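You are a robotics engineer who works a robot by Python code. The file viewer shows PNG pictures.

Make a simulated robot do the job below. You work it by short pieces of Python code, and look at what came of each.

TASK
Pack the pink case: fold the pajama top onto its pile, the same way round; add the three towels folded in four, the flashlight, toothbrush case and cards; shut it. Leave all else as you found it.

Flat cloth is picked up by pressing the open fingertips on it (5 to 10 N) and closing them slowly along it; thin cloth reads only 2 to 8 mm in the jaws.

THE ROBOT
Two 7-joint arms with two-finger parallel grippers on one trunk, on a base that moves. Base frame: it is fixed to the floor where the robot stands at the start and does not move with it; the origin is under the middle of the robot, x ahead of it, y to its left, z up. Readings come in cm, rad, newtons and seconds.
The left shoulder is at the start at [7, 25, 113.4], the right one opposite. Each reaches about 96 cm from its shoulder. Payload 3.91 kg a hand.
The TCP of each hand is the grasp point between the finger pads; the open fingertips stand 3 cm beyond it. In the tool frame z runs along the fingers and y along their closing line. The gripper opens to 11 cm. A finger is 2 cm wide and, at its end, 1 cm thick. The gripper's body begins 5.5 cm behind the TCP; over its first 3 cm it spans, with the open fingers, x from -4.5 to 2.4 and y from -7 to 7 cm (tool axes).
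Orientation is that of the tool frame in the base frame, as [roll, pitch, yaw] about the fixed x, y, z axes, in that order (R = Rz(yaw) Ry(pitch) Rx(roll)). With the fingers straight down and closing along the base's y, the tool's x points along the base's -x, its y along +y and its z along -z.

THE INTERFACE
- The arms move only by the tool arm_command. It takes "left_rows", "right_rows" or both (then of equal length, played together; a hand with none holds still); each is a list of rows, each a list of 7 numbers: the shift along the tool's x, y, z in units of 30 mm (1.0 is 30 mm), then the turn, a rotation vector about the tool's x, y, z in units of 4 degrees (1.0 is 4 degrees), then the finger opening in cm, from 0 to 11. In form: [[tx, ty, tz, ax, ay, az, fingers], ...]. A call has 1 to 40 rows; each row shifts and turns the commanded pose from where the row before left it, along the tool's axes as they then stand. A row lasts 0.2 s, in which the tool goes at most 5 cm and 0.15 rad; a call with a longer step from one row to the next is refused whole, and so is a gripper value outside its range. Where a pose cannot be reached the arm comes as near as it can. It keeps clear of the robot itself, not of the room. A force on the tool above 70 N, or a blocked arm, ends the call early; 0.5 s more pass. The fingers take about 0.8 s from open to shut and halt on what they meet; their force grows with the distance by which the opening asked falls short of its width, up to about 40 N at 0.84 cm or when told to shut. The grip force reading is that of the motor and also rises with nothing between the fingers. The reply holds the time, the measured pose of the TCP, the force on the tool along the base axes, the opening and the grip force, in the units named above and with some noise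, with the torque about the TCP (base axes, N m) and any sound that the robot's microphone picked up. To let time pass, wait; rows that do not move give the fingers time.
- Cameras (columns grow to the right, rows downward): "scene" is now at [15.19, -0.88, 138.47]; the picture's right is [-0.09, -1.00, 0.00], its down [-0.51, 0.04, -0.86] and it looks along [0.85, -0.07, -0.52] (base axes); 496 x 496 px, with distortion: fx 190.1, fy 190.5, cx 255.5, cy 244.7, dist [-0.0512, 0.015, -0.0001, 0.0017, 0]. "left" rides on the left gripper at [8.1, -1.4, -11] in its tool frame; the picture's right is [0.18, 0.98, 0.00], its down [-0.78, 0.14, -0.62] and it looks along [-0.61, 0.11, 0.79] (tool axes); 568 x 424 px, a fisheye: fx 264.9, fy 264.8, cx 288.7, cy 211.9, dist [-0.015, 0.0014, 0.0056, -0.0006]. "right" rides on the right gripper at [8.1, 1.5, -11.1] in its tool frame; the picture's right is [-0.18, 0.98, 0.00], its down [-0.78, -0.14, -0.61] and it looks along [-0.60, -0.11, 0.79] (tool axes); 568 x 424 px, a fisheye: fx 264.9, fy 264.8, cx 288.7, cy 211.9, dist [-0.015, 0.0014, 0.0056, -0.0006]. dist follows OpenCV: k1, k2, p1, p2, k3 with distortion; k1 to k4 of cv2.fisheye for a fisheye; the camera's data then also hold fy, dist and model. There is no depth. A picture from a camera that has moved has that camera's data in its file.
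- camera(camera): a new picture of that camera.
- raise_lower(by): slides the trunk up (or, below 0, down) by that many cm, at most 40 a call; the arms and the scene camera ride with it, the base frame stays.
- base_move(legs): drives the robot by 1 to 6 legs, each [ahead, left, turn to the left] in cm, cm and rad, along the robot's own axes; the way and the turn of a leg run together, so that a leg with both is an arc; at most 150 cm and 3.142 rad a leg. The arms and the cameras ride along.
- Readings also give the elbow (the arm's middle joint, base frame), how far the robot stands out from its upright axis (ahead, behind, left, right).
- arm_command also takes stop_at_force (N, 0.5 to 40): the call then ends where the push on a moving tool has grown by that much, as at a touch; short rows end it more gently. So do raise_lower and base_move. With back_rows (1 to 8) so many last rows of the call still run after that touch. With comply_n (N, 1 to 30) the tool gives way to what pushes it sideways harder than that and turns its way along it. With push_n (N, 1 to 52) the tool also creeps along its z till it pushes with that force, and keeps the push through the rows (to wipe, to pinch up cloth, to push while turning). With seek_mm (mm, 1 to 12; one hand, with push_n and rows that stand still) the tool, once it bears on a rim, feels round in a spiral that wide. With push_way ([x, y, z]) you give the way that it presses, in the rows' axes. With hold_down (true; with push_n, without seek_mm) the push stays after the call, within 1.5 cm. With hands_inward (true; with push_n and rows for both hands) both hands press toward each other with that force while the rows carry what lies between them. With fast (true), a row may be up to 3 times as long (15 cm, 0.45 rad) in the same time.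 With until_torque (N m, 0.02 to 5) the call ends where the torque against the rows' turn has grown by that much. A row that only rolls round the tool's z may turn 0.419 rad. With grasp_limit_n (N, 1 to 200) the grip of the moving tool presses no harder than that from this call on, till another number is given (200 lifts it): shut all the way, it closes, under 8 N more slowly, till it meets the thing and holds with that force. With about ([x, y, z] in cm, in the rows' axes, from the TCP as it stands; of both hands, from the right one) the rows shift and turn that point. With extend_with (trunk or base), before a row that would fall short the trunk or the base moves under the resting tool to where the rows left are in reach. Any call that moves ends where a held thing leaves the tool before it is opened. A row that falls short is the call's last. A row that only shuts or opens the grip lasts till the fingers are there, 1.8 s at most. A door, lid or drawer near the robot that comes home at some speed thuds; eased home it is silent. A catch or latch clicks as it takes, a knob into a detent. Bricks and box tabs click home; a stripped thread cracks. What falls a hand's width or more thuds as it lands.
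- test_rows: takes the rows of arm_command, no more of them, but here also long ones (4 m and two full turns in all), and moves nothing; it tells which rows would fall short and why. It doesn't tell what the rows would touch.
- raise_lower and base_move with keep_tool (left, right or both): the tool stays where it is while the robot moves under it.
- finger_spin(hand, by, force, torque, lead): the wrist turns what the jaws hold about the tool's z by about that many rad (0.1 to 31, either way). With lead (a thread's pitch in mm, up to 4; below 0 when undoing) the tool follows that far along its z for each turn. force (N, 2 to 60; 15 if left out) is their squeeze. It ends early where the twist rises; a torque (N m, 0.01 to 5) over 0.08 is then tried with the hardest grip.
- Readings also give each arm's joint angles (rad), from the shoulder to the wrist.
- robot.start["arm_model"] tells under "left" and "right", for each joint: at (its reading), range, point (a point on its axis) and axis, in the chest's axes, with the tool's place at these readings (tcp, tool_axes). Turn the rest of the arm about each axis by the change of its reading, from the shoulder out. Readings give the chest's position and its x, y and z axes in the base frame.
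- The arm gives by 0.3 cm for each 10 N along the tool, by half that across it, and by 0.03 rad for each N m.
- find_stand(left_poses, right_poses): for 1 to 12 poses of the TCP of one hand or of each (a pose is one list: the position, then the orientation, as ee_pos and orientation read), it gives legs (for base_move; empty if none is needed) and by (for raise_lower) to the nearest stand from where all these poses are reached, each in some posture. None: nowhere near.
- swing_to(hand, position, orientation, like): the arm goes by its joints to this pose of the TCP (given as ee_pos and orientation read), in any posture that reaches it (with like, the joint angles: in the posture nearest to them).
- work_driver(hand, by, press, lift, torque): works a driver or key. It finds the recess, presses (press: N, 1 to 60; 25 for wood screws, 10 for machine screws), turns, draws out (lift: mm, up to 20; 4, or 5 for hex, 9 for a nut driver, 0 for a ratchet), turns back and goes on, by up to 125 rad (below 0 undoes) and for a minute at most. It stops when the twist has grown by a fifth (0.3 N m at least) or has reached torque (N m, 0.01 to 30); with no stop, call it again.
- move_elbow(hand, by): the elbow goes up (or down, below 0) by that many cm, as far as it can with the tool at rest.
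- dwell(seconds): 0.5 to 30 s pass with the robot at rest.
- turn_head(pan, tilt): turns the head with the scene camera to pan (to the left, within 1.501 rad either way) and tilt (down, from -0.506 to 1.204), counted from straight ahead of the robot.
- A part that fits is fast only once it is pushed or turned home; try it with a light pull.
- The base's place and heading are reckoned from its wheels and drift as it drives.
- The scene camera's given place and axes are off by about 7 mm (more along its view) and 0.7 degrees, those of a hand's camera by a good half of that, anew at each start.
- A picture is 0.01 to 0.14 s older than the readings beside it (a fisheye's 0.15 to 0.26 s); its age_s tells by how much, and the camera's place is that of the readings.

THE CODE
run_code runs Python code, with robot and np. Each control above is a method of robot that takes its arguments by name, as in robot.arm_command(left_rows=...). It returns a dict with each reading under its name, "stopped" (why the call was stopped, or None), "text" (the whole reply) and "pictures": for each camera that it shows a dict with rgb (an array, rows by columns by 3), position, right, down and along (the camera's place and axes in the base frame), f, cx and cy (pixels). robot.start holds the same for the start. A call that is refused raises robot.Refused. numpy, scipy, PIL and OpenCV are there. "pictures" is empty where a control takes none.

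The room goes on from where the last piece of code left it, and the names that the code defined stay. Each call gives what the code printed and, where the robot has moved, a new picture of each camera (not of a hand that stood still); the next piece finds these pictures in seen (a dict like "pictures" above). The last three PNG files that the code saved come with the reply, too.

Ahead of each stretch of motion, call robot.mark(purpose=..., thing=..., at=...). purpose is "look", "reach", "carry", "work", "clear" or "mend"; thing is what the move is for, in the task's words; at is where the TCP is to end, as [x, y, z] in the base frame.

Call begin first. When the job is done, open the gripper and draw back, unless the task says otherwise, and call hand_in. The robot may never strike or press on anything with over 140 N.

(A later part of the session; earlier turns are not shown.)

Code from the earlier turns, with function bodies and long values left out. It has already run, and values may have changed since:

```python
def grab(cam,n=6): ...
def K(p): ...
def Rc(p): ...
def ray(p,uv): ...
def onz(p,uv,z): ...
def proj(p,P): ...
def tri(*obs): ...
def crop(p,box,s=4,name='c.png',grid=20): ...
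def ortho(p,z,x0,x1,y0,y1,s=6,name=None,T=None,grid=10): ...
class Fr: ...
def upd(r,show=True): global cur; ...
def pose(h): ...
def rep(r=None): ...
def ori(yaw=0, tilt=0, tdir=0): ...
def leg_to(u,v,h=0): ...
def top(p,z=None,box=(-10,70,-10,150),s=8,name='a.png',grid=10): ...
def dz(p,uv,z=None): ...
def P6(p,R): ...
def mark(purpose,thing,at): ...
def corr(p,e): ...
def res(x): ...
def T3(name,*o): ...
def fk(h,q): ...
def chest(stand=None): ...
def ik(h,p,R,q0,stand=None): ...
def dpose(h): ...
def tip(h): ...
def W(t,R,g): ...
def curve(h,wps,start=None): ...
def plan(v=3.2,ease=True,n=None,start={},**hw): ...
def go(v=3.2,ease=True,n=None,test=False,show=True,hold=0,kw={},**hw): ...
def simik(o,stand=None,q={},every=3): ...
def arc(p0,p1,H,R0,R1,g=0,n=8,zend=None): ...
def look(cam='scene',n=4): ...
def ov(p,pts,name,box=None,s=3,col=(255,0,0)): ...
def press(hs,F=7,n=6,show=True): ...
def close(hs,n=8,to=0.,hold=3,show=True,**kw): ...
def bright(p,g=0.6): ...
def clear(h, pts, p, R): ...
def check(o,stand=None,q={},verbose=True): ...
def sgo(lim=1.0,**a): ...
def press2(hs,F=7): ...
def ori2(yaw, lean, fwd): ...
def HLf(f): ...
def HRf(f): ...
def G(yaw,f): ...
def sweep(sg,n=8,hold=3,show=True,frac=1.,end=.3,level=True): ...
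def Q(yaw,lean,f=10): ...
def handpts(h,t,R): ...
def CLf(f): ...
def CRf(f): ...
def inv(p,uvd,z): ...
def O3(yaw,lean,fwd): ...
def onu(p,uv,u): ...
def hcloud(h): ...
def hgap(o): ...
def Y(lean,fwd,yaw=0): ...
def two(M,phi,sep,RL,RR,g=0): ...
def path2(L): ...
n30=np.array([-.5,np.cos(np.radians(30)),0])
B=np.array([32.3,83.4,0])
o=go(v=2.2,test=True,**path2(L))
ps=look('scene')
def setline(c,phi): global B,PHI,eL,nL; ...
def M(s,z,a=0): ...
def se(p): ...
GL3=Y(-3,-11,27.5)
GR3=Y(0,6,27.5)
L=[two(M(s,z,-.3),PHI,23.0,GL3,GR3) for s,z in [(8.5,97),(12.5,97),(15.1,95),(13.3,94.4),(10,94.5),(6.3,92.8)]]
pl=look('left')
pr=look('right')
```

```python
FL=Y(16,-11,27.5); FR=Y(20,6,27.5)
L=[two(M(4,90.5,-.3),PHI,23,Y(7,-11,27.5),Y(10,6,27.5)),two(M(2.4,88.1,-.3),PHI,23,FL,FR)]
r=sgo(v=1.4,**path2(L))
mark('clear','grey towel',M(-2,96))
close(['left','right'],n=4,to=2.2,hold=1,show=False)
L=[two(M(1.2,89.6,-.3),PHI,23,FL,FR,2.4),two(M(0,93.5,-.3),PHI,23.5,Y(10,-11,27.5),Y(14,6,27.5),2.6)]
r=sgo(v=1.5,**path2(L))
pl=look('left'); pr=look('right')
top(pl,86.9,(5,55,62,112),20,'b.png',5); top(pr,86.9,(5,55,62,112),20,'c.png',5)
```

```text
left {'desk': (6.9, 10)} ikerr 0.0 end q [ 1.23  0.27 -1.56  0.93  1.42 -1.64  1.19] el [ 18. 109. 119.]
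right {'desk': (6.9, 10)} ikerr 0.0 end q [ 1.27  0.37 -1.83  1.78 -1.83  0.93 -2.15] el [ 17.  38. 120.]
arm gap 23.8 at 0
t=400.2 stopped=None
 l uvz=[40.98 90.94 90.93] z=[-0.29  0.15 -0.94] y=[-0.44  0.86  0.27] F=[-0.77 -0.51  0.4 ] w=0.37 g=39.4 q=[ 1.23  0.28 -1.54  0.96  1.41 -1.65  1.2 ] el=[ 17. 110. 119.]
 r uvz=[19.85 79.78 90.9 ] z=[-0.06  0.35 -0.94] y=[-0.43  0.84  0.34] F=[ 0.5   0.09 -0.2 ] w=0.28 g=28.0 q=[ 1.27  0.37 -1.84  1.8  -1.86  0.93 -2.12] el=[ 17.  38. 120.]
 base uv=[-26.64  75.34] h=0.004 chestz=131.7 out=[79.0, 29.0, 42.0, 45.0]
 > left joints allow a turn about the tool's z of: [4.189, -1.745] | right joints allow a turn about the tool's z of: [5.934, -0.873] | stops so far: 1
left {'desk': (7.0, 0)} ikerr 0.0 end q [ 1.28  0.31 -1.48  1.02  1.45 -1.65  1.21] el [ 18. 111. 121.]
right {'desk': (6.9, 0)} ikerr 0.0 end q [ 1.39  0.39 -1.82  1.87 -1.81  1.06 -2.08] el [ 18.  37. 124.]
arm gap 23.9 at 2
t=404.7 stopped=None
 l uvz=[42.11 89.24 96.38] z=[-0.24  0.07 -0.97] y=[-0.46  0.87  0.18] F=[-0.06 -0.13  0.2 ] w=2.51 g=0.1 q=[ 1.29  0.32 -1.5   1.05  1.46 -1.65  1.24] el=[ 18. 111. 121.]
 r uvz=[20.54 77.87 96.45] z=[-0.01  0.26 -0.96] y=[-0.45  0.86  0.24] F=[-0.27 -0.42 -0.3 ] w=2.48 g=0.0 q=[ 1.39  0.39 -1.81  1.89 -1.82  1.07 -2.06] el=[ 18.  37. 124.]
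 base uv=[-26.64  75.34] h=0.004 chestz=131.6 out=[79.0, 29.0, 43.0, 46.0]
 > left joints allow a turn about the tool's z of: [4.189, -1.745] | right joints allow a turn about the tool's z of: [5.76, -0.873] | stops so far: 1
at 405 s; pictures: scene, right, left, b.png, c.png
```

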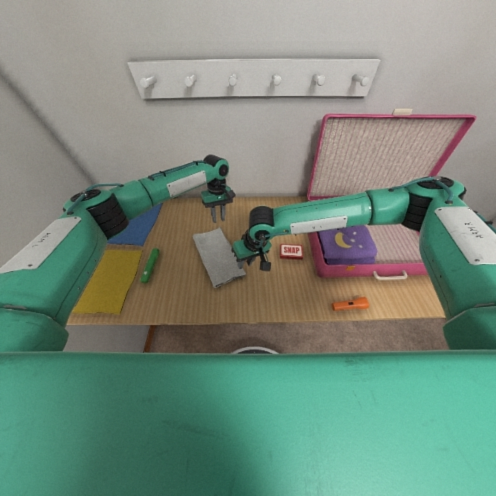

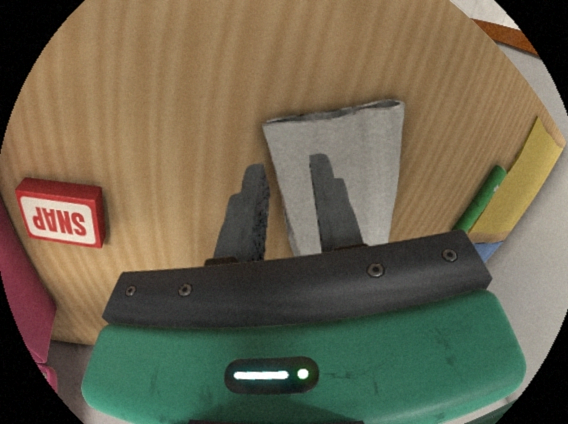

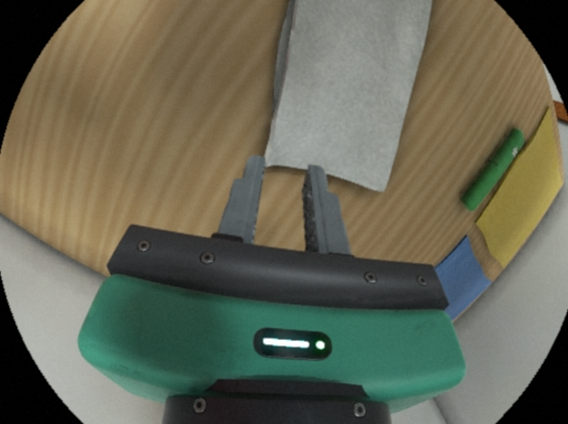

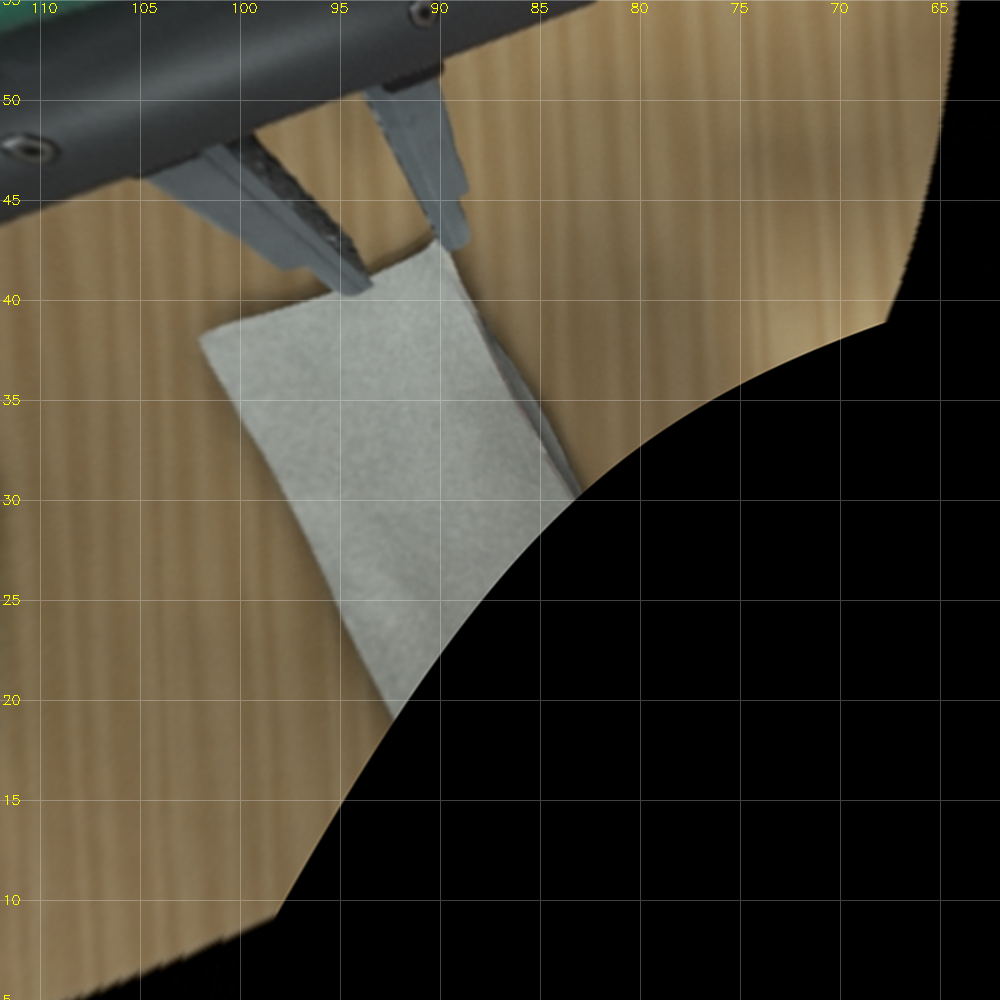

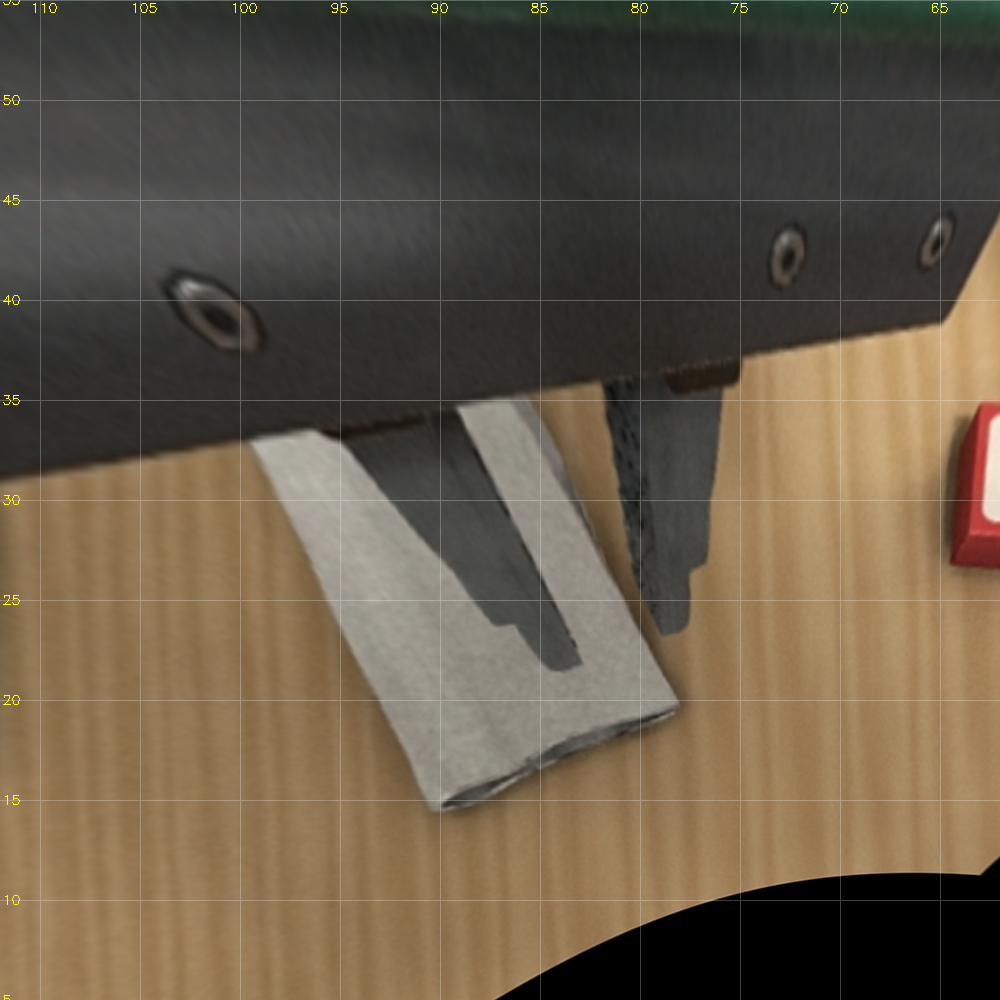

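```python
def pair(c,phi,sep,RL,RR,g=0):
    # hands side by side, across the direction phi
    n=np.array([-np.sin(np.radians(phi)),np.cos(np.radians(phi)),0]); c=np.array(c,float)
    return W(c+n*sep/2,RL,g),W(c-n*sep/2,RR,g)
stand=(-19,87,0,131.6); d=np.array([7.6,11.7,0])
st={h:(dpose(h)[0]+d,dpose(h)[1],2.6) for h in('left','right')}
def LR(phi,fwd): return O3(phi,-17,fwd),O3(phi,25,fwd)
far=np.array([40.55,96.1,0]); near=np.array([17.05,84.2,0]); e=(far-near)/np.linalg.norm(far-near)
L=[(W((46,103,95),O3(65,-10,-4),3.2),W((33,89,94.5),O3(70,18,0),3.2)),pair(far-e*1.3+[0,0,92],24,9.4,*LR(24,-6),3.2),pair(far-e*1.3+[0,0,87.4],24,9.4,*LR(24,-6),3.2),
   pair(far-e*12+[0,0,96],24,9.4,*LR(24,8)),pair(near+e*2.5+[0,0,88.6],24,9.4,*LR(24,22))]
o=plan(3,start=st,**path2(L)); check(o,stand); hgap(o); simik(o,stand,every=5);
```

```text
left {'lwall': (6.2, 24), 'bwall': (3.6, 0), 'desk': (6.3, 32)} ikerr 0.0 end q [ 0.96  0.45 -1.83  2.26  0.34 -1.58  0.69] el [ 18. 128. 110.]
right {'desk': (4.9, 32)} ikerr 0.0 end q [ 1.09  0.81 -1.81  2.17 -2.33  0.74 -0.52] el [ 14.  34. 118.]
arm gap 11.4 at 18
hand gap min 0.5 at 16; end 4.2
l 0 [ 50. 101.  96.] [ 1.29  0.29 -1.51  0.99  1.46 -1.65  1.2 ] e=0.0 el [ 25. 122. 121.]
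l 5 [ 49. 102.  98.] [ 1.29  0.44 -1.51  1.25  1.39 -1.52  0.95] e=0.0 el [ 24. 127. 122.]
l 10 [ 46. 103.  98.] [ 1.27  0.6  -1.51  1.5   1.31 -1.32  0.61] e=0.0 el [ 21. 133. 122.]
l 15 [ 42. 102.  97.] [ 1.23  0.69 -1.51  1.68  1.33 -1.2   0.25] e=0.0 el [ 18. 136. 121.]
l 20 [ 37. 101.  94.] [ 1.17  0.72 -1.54  1.74  1.38 -1.12 -0.14] e=0.0 el [ 17. 137. 119.]
l 25 [30. 97. 98.] [ 1.18  0.72 -1.57  2.07  1.04 -1.21  0.23] e=0.0 el [ 17. 137. 120.]
l 30 [18. 91. 94.] [ 1.03  0.52 -1.75  2.29  0.48 -1.53  0.63] e=0.0 el [ 18. 130. 113.]
l 32 [16. 90. 91.] [ 0.96  0.45 -1.83  2.26  0.34 -1.58  0.69] e=0.0 el [ 18. 128. 110.]
r 0 [28. 90. 96.] [ 1.38  0.38 -1.81  1.86 -1.8   1.06 -2.09] e=0.0 el [ 25.  49. 124.]
r 5 [30. 89. 97.] [ 1.39  0.35 -1.78  1.76 -1.65  1.18 -1.88] e=0.0 el [ 26.  50. 125.]
r 10 [33. 89. 97.] [ 1.39  0.29 -1.75  1.56 -1.46  1.31 -1.67] e=0.0 el [ 26.  52. 124.]
r 15 [38. 89. 97.] [ 1.36  0.26 -1.71  1.34 -1.34  1.3  -1.42] e=0.0 el [ 26.  54. 123.]
r 20 [42. 90. 94.] [ 1.3   0.23 -1.69  1.19 -1.3   1.19 -1.12] e=0.0 el [ 26.  55. 121.]
r 25 [35. 86. 98.] [ 1.35  0.49 -1.72  1.69 -1.52  0.98 -0.88] e=0.0 el [ 23.  45. 124.]
r 30 [23. 81. 94.] [ 1.2   0.76 -1.8   2.14 -2.13  0.79 -0.56] e=0.0 el [ 16.  36. 120.]
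r 32 [21. 79. 91.] [ 1.09  0.81 -1.81  2.17 -2.33  0.74 -0.52] e=0.0 el [ 14.  34. 118.]
gap [24, 24, 24, 24, 23, 23, 22, 21, 20, 20, 19, 18, 18, 16, 15, 13, 12, 11, 11, 11, 11, 11, 11, 11, 11, 11, 11, 11, 11, 11, 11, 11, 11]
at 405 s; pictures: none, as the robot has not moved
```

```python
hov=pair(far-e*2.5+[0,0,95]-d,24,11.5,*LR(24,-4),3.2)
L=[(W((36,90.5,95),O3(60,-14,-4),3.2),W((26,77,95),O3(70,20,0),3.2)),hov]
o=go(test=True,**path2(L)); check(o); hg=hgap(o)
if hg>3:
    mark('reach','grey towel',far+[0,0,97])
    sgo(show=False,**path2(L))
    r=upd(robot.base_move(legs=[leg_to(-19,87)]))
    pl=look('left'); pr=look('right'); ps=look('scene')
    top(ps,86.9,(5,55,62,112),20,'a.png',5);top(pl,86.9,(22,52,80,110),30,'b.png',2); top(pr,86.9,(22,52,80,110),30,'c.png',2)
```

```text
21 rows; every row is in reach
left {} ikerr 0.0 end q [ 1.23  0.77 -1.55  1.87  1.35 -1.14 -0.05] el [  9. 127. 122.]
right {} ikerr 0.0 end q [ 1.36  0.32 -1.69  1.35 -1.31  1.17 -1.05] el [ 19.  40. 123.]
arm gap 13.4 at 19
hand gap min 0.7 at 14; end 6.2
at 405 s; pictures: scene
```

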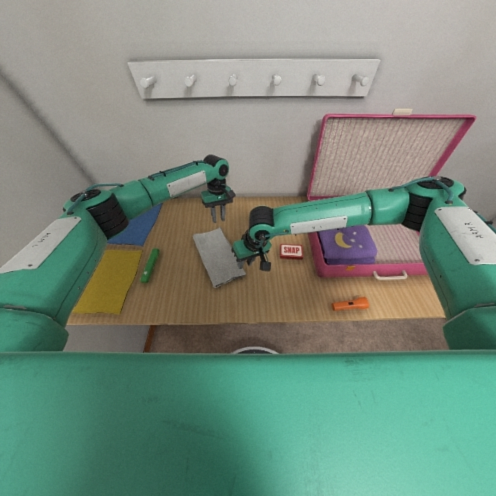

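```python
L=[(W((35,91.5,95),O3(45,-16,-4),3.2),W((27,75,95),O3(50,24,-2),3.2)),hov]
o=go(test=True,**path2(L)); check(o); hg=hgap(o)
if hg>3:
    mark('reach','grey towel',far+[0,0,97])
    sgo(show=False,**path2(L))
    r=upd(robot.base_move(legs=[leg_to(-19,87)]))
    pl=look('left'); pr=look('right'); ps=look('scene')
    top(ps,86.9,(5,55,62,112),20,'a.png',5);top(pl,86.9,(22,52,80,110),30,'b.png',2); top(pr,86.9,(22,52,80,110),30,'c.png',2)
```

```text
20 rows; every row is in reach
left {} ikerr 0.0 end q [ 1.21  0.77 -1.53  1.87  1.35 -1.15 -0.05] el [  9. 127. 121.]
right {} ikerr 0.0 end q [ 1.36  0.32 -1.68  1.35 -1.31  1.17 -1.05] el [ 19.  40. 123.]
arm gap 13.6 at 20
hand gap min 4.2 at 16; end 6.2
left {} ikerr 0.0 end q [ 1.21  0.77 -1.53  1.87  1.35 -1.15 -0.05] el [  9. 127. 121.]
right {} ikerr 0.0 end q [ 1.36  0.32 -1.68  1.35 -1.31  1.17 -1.05] el [ 19.  40. 123.]
arm gap 13.6 at 20
t=411.6 stopped=None
 l uvz=[ 35.95 100.88  97.85] z=[ 0.06 -0.3  -0.95] y=[ 0.91  0.41 -0.07] F=[-0.17 -0.39  0.1 ] w=3.10 g=0.0 q=[ 1.21  0.78 -1.52  1.88  1.34 -1.16 -0.05] el=[ 17. 139. 121.]
 r uvz=[41.54 88.44 97.71] z=[-0.23  0.36 -0.9 ] y=[ 0.91  0.41 -0.07] F=[-0.23 -0.52 -0.2 ] w=3.08 g=0.1 q=[ 1.35  0.33 -1.67  1.36 -1.32  1.17 -1.05] el=[ 26.  51. 123.]
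 base uv=[-18.7   87.04] h=-0.005 chestz=131.6 out=[71.0, 29.0, 59.0, 44.0]
 > stops so far: 1
at 412 s; pictures: scene, right, left, a.png, b.png, c.png
```

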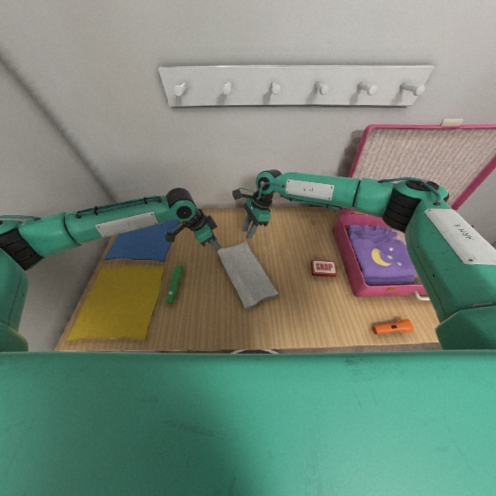

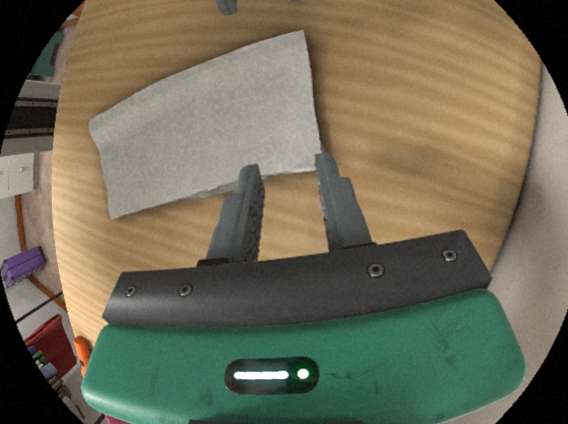

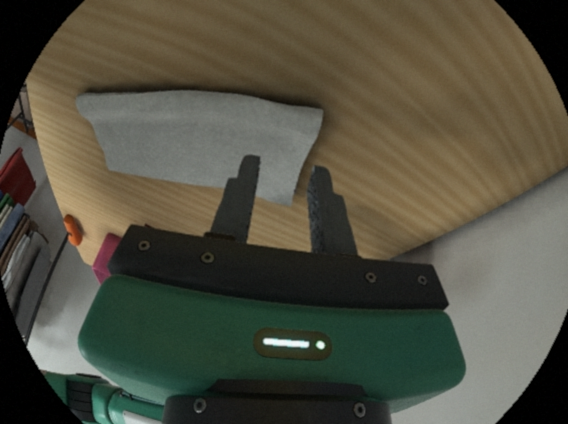

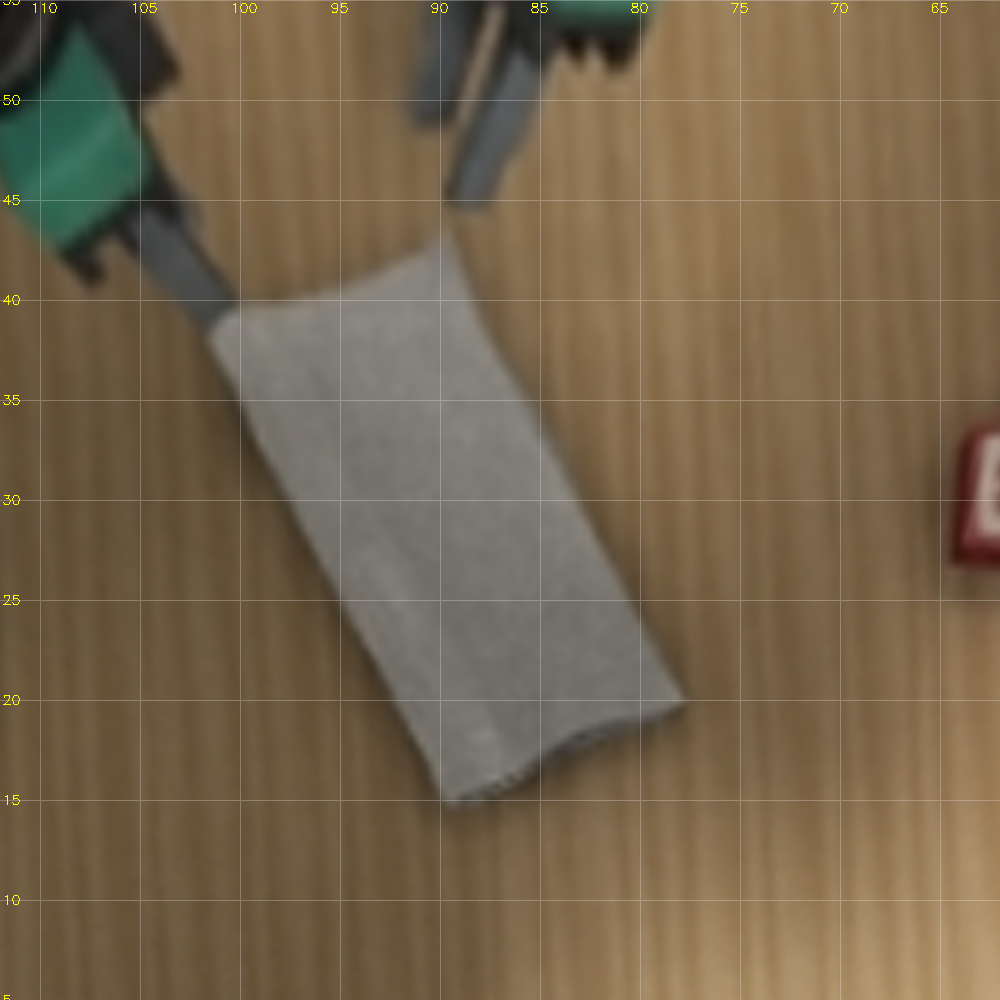

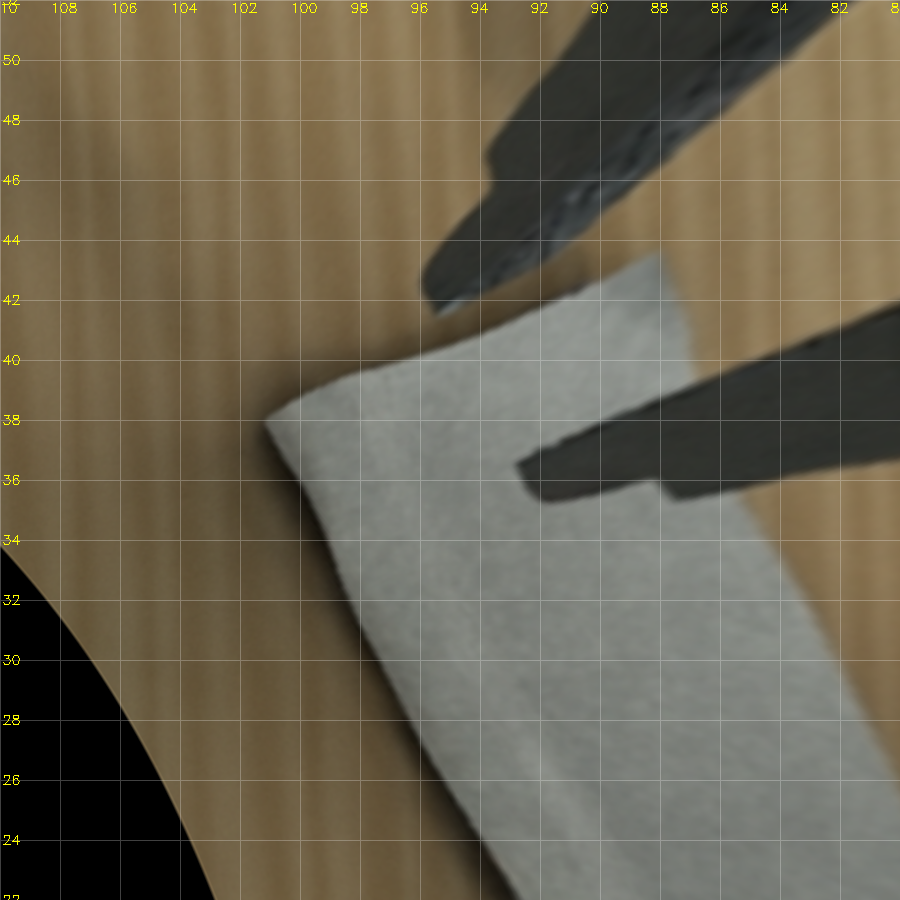

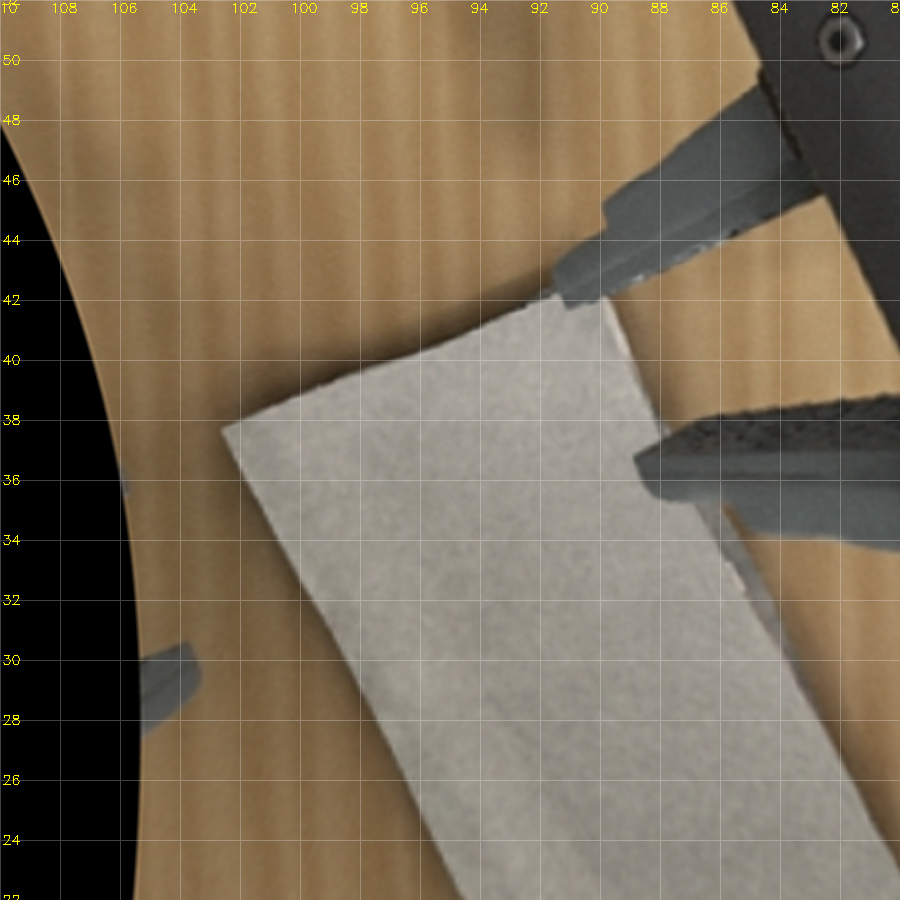

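```python
def uvec(phi): return np.array([np.cos(np.radians(phi)),np.sin(np.radians(phi)),0])
c=np.array([40.5,95.75,0])-uvec(22)*1.25
L=[pair(c+[0,0,90.5],22,9.6,*LR(22,-7),3.4),pair(c+[0,0,87.6],22,9.2,*LR(22,-7),3.4)]
o=plan(1.6,**path2(L)); hgap(o)
sgo(v=1.6,show=False,**path2(L))
pl=look('left'); pr=look('right'); crop(bright(pl,.8),(200,80,400,240),4,'a.png',20); crop(bright(pr,.8),(200,60,400,240),4,'b.png',20)
rep()
```

```text
hand gap min 4.0 at 7; end 4.0
left {'lwall': (5.0, 0), 'desk': (7.7, 7)} ikerr 0.0 end q [ 1.11  0.7  -1.55  1.68  1.37 -1.08 -0.21] el [ 17. 136. 117.]
right {'desk': (6.1, 7)} ikerr 0.0 end q [ 1.25  0.23 -1.7   1.17 -1.32  1.14 -1.11] el [ 26.  55. 119.]
arm gap 11.3 at 7
t=413.3 stopped=None
 l uvz=[ 37.59 100.46  90.43] z=[-0.   -0.31 -0.95] y=[ 0.92  0.37 -0.12] F=[-0.02 -0.22  0.5 ] w=3.40 g=0.0 q=[ 1.11  0.7  -1.54  1.7   1.36 -1.09 -0.2 ] el=[ 17. 136. 117.]
 r uvz=[41.87 90.01 90.25] z=[-0.26  0.35 -0.9 ] y=[ 0.92  0.37 -0.12] F=[-0.12 -0.26 -0.2 ] w=3.38 g=0.0 q=[ 1.25  0.24 -1.7   1.19 -1.33  1.14 -1.1 ] el=[ 26.  55. 119.]
 base uv=[-18.71  87.03] h=-0.005 chestz=131.6 out=[72.0, 29.0, 57.0, 40.0]
 > left joints allow a turn about the tool's z of: [2.793, -3.316] | right joints allow a turn about the tool's z of: [4.538, -1.92] | stops so far: 1
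at 413 s; pictures: scene, right, left, a.png, b.png
```

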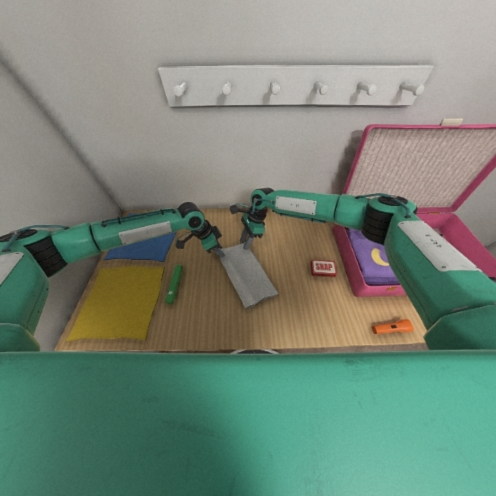

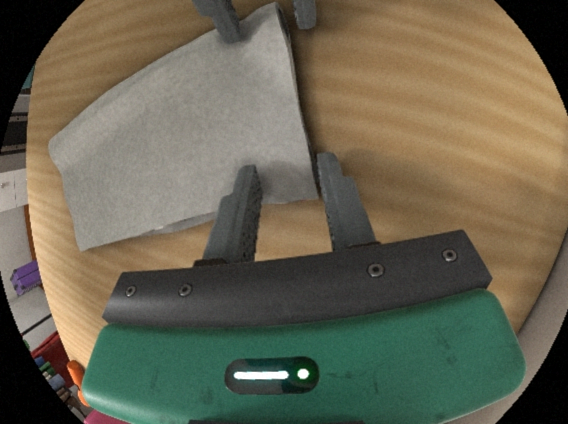

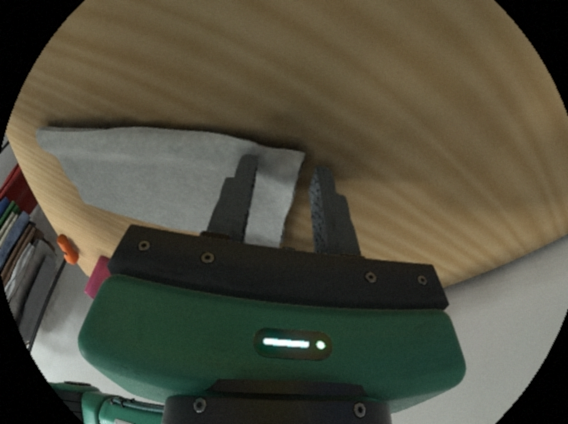

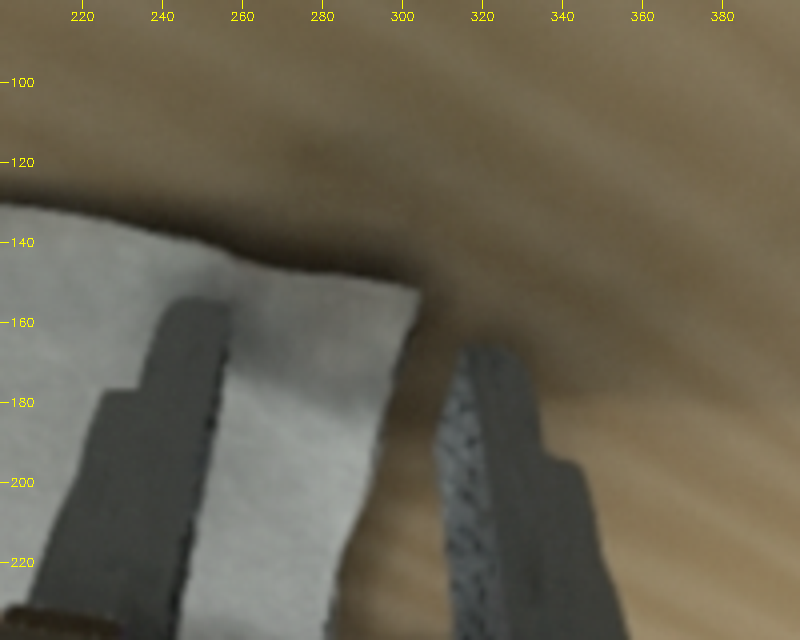

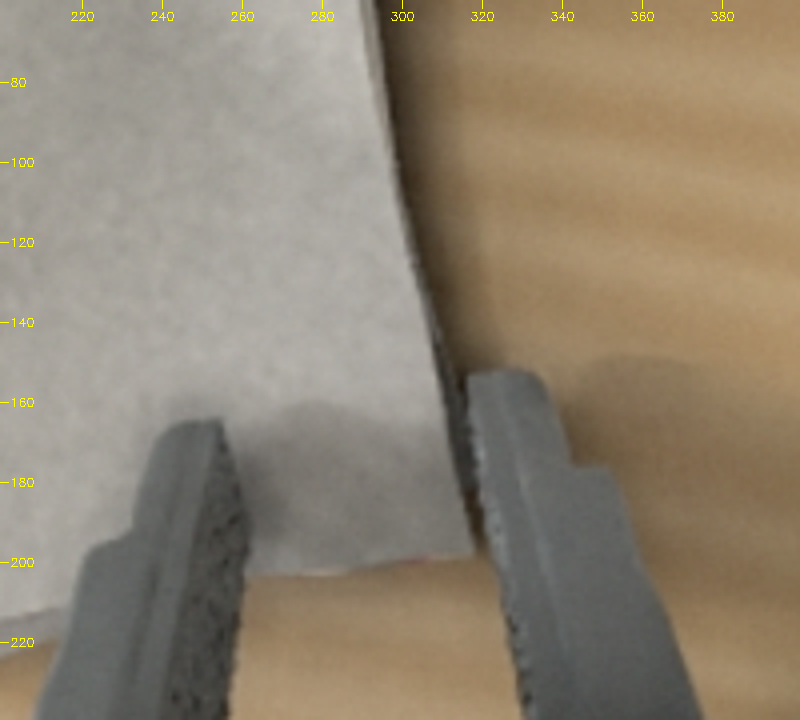

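```python
tl,tr=tip('left'),tip('right')
mark('work','grey towel',c+[0,0,90])
go(n=2,ease=False,show=False,left=[W(tl+[0,0,-.35]-uvec(22)*.1,LR(22,-7)[0],3.4)],right=[W(tr+uvec(22)*.28+[0,0,-.3],LR(22,-7)[1],3.4)])
press2(['left','right'],6)
sweep({'left':-1,'right':-1},n=8,hold=3)
tl,tr=tip('left'),tip('right'); print(tl,tr)
c0=(tl+tr)/2; sep=np.linalg.norm((tl-tr)[:2]); print(sep)
near=np.array([17.2,83.9,0]); e=(near-c0)*[1,1,0]; Ls=np.linalg.norm(e); e/=Ls; print(Ls)
def Cp(s,z): p=c0+e*s; p[2]=z; return p
L=[pair(Cp(s,z),22,sep,*LR(22,f)) for s,z,f in [(.3,89,-6),(2,92.5,-3),(6,95.5,2),(11,96.3,7),(16,94,13)]]
mark('work','grey towel',Cp(16,97))
r=sgo(v=1.6,**path2(L))
pl=look('left'); pr=look('right'); ps=look('scene')
top(ps,86.9,(5,55,62,112),20,'a.png',5); top(pr,86.9,(8,38,72,102),30,'c.png',2)
```

```text
pressed [('left', array([37.56, 99.49, 86.95]), 7.2), ('right', array([41.29, 91.36, 87.14]), 4.0)]
t=417.6 stopped=None
 l uvz=[36.23 99.93 89.81] z=[ 0.01 -0.32 -0.95] y=[ 0.92  0.38 -0.12] F=[2.07 0.47 6.5 ] w=0.69 g=8.9 q=[ 1.09  0.71 -1.54  1.73  1.32 -1.07 -0.16] el=[ 17. 136. 117.]
 r uvz=[40.71 89.93 89.85] z=[-0.26  0.35 -0.9 ] y=[ 0.92  0.37 -0.12] F=[0.55 0.53 3.7 ] w=0.81 g=16.9 q=[ 1.24  0.25 -1.71  1.23 -1.35  1.13 -1.07] el=[ 26.  54. 119.]
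 base uv=[-18.71  87.03] h=-0.005 chestz=131.6 out=[70.0, 29.0, 57.0, 41.0]
 > left joints allow a turn about the tool's z of: [2.793, -3.316] | right joints allow a turn about the tool's z of: [4.538, -1.92] | stops so far: 1
[36.24 98.99 86.96] [39.93 90.97 87.15]
8.820234487325855
23.641853880504577
left {'lwall': (6.0, 6), 'desk': (7.1, 0)} ikerr 0.0 end q [ 1.09  0.59 -1.66  2.28  0.69 -1.43  0.52] el [ 19. 133. 115.]
right {'desk': (5.7, 0)} ikerr 0.0 end q [ 1.29  0.7  -1.79  2.09 -1.93  0.85 -0.57] el [ 19.  38. 123.]
arm gap 11.0 at 2
t=421.9 stopped=None
 l uvz=[21.2  92.05 96.6 ] z=[ 0.31 -0.19 -0.93] y=[0.9  0.36 0.22] F=[-0.02 -0.22  0.4 ] w=0.55 g=4.0 q=[ 1.1   0.59 -1.68  2.29  0.69 -1.43  0.53] el=[ 19. 132. 116.]
 r uvz=[25.4  81.91 96.42] z=[ 0.03  0.47 -0.88] y=[0.9  0.36 0.23] F=[-0.3  -0.33 -0.1 ] w=0.71 g=13.4 q=[ 1.3   0.7  -1.8   2.1  -1.95  0.85 -0.54] el=[ 19.  38. 123.]
 base uv=[-18.71  87.03] h=-0.005 chestz=131.5 out=[50.0, 29.0, 53.0, 57.0]
 > left joints allow a turn about the tool's z of: [4.363, -3.84] | right joints allow a turn about the tool's z of: [4.363, -3.142] | stops so far: 1
at 422 s; pictures: scene, right, left, a.png, c.png
```

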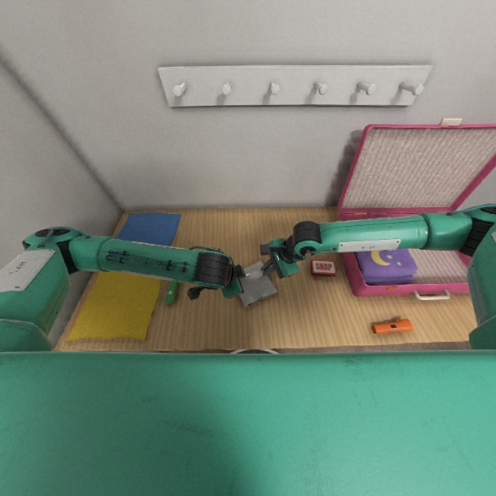

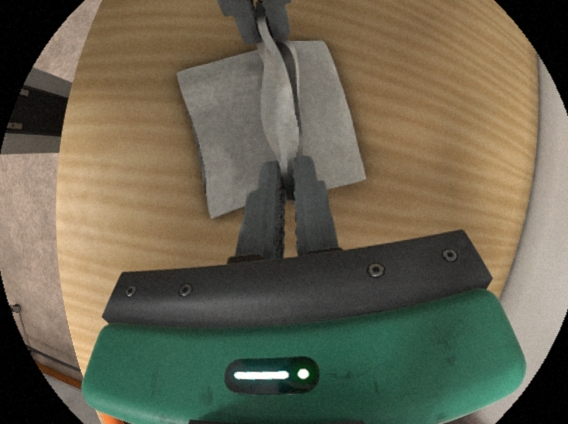

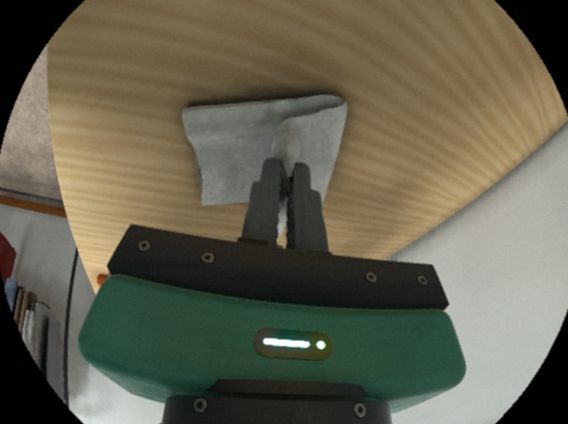

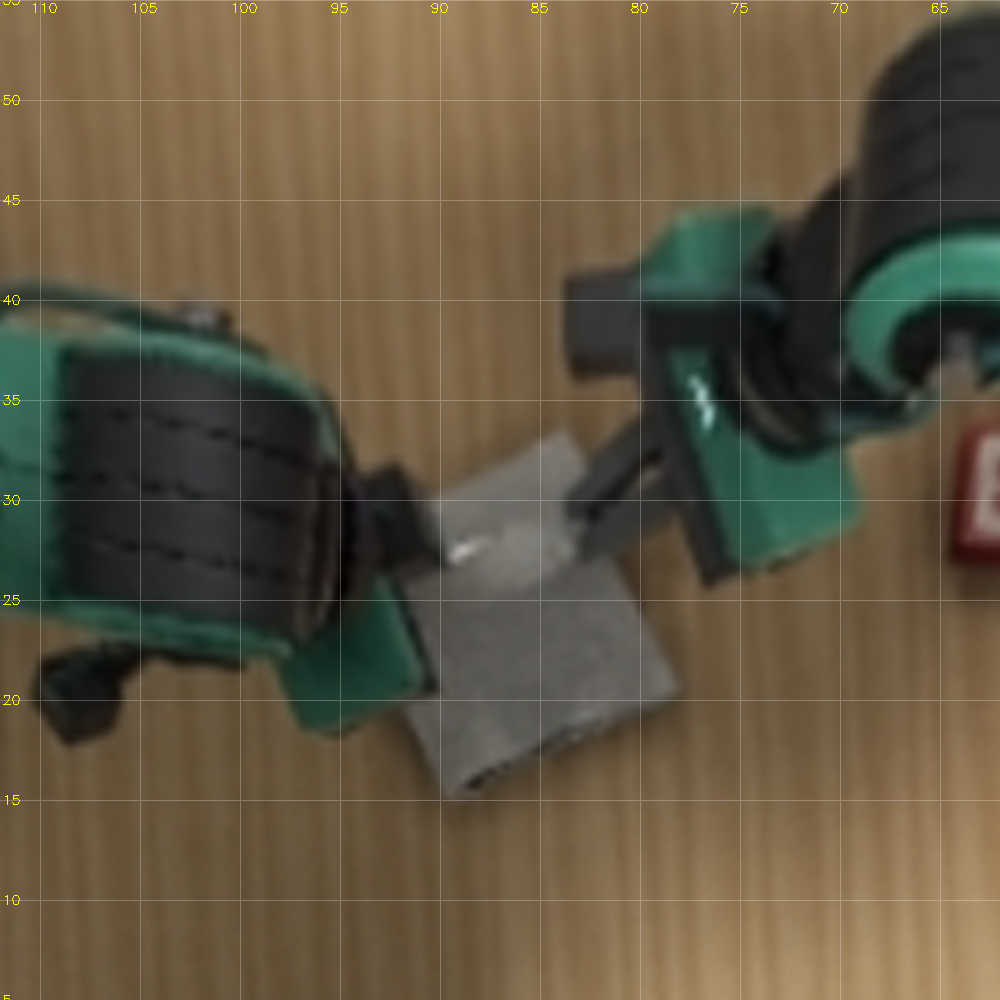

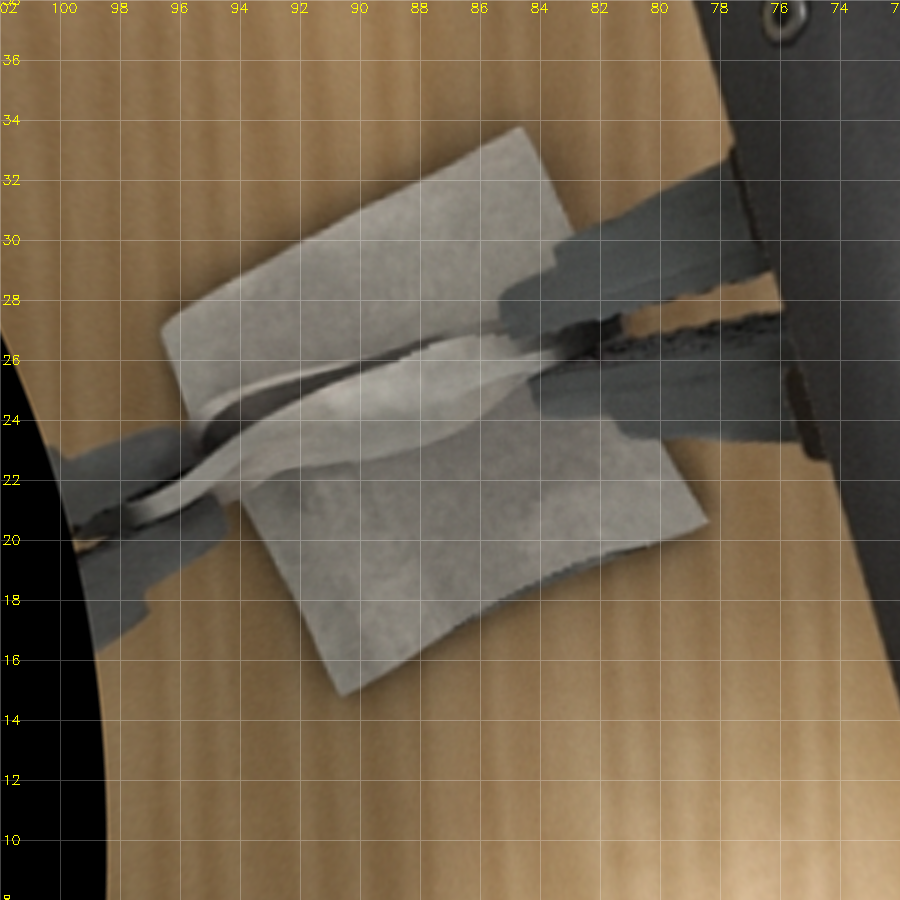

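```python
near=np.array([17.7,84.45,0]); e=uvec(25.5)
L=[pair(near+e*4+[0,0,91],24.5,sep,*LR(24.5,19)),pair(near+e*2.3+[0,0,88.7],25.5,sep,*LR(25.5,24))]
r=sgo(v=1.3,**path2(L))
mark('clear','grey towel',near+[0,0,97])
close(['left','right'],n=4,to=2.3,hold=1,show=False)
L=[pair(near+e*1.2+[0,0,90.3],25.5,sep+.6,*LR(25.5,24),2.5),pair(near+e*.5+[0,0,94.5],25.5,sep+3,*LR(25.5,16),2.8)]
r=sgo(v=1.5,**path2(L))
pl=look('left'); pr=look('right'); ps=look('scene')
top(ps,87.5,(8,38,72,102),30,'a.png',2); top(pr,87.5,(8,38,72,102),30,'c.png',2); crop(bright(pl,.8),(200,40,480,240),3.5,'b.png',20)
```

```text
left {'desk': (6.1, 8)} ikerr 0.0 end q [ 0.96  0.42 -1.85  2.26  0.31 -1.63  0.72] el [ 19. 127. 110.]
right {'desk': (4.6, 8)} ikerr 0.0 end q [ 1.11  0.81 -1.84  2.17 -2.37  0.72 -0.51] el [ 14.  35. 118.]
arm gap 11.0 at 6
t=424.7 stopped=None
 l uvz=[16.43 89.76 91.24] z=[ 0.48 -0.1  -0.87] y=[0.82 0.39 0.41] F=[ 0.09 -0.5   0.7 ] w=0.57 g=4.5 q=[ 0.95  0.43 -1.84  2.27  0.29 -1.64  0.72] el=[ 19. 127. 110.]
 r uvz=[21.23 79.83 91.15] z=[ 0.15  0.54 -0.83] y=[0.82 0.4  0.41] F=[-0.19 -0.07  0.4 ] w=0.71 g=13.7 q=[ 1.12  0.8  -1.85  2.18 -2.38  0.71 -0.5 ] el=[ 14.  35. 118.]
 base uv=[-18.71  87.03] h=-0.005 chestz=131.6 out=[46.0, 29.0, 47.0, 60.0]
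 > left joints allow a turn about the tool's z of: [4.538, -3.84] | right joints allow a turn about the tool's z of: [4.887, -3.316] | stops so far: 1
left {'desk': (6.0, 0)} ikerr 0.0 end q [ 0.99  0.47 -1.7   2.4   0.53 -1.67  0.72] el [ 19. 128. 111.]
right {'desk': (4.6, 0)} ikerr 0.0 end q [ 1.29  0.85 -1.84  2.26 -2.04  0.81 -0.59] el [ 15.  33. 123.]
arm gap 11.0 at 0
t=427.9 stopped=None
 l uvz=[14.5  90.55 97.22] z=[ 0.37 -0.15 -0.92] y=[0.87 0.42 0.28] F=[-0.02 -0.22  0.4 ] w=2.88 g=0.1 q=[ 0.99  0.47 -1.71  2.42  0.52 -1.68  0.73] el=[ 19. 128. 111.]
 r uvz=[20.53 77.87 97.14] z=[ 0.05  0.49 -0.87] y=[0.87 0.41 0.28] F=[-0.14 -0.48 -0.3 ] w=2.62 g=0.0 q=[ 1.3   0.85 -1.85  2.27 -2.05  0.82 -0.57] el=[ 15.  33. 124.]
 base uv=[-18.71  87.03] h=-0.005 chestz=131.5 out=[46.0, 29.0, 49.0, 62.0]
 > left joints allow a turn about the tool's z of: [4.887, -3.665] | right joints allow a turn about the tool's z of: [3.84, -3.142] | stops so far: 1
at 428 s; pictures: scene, right, left, a.png, c.png, b.png
```

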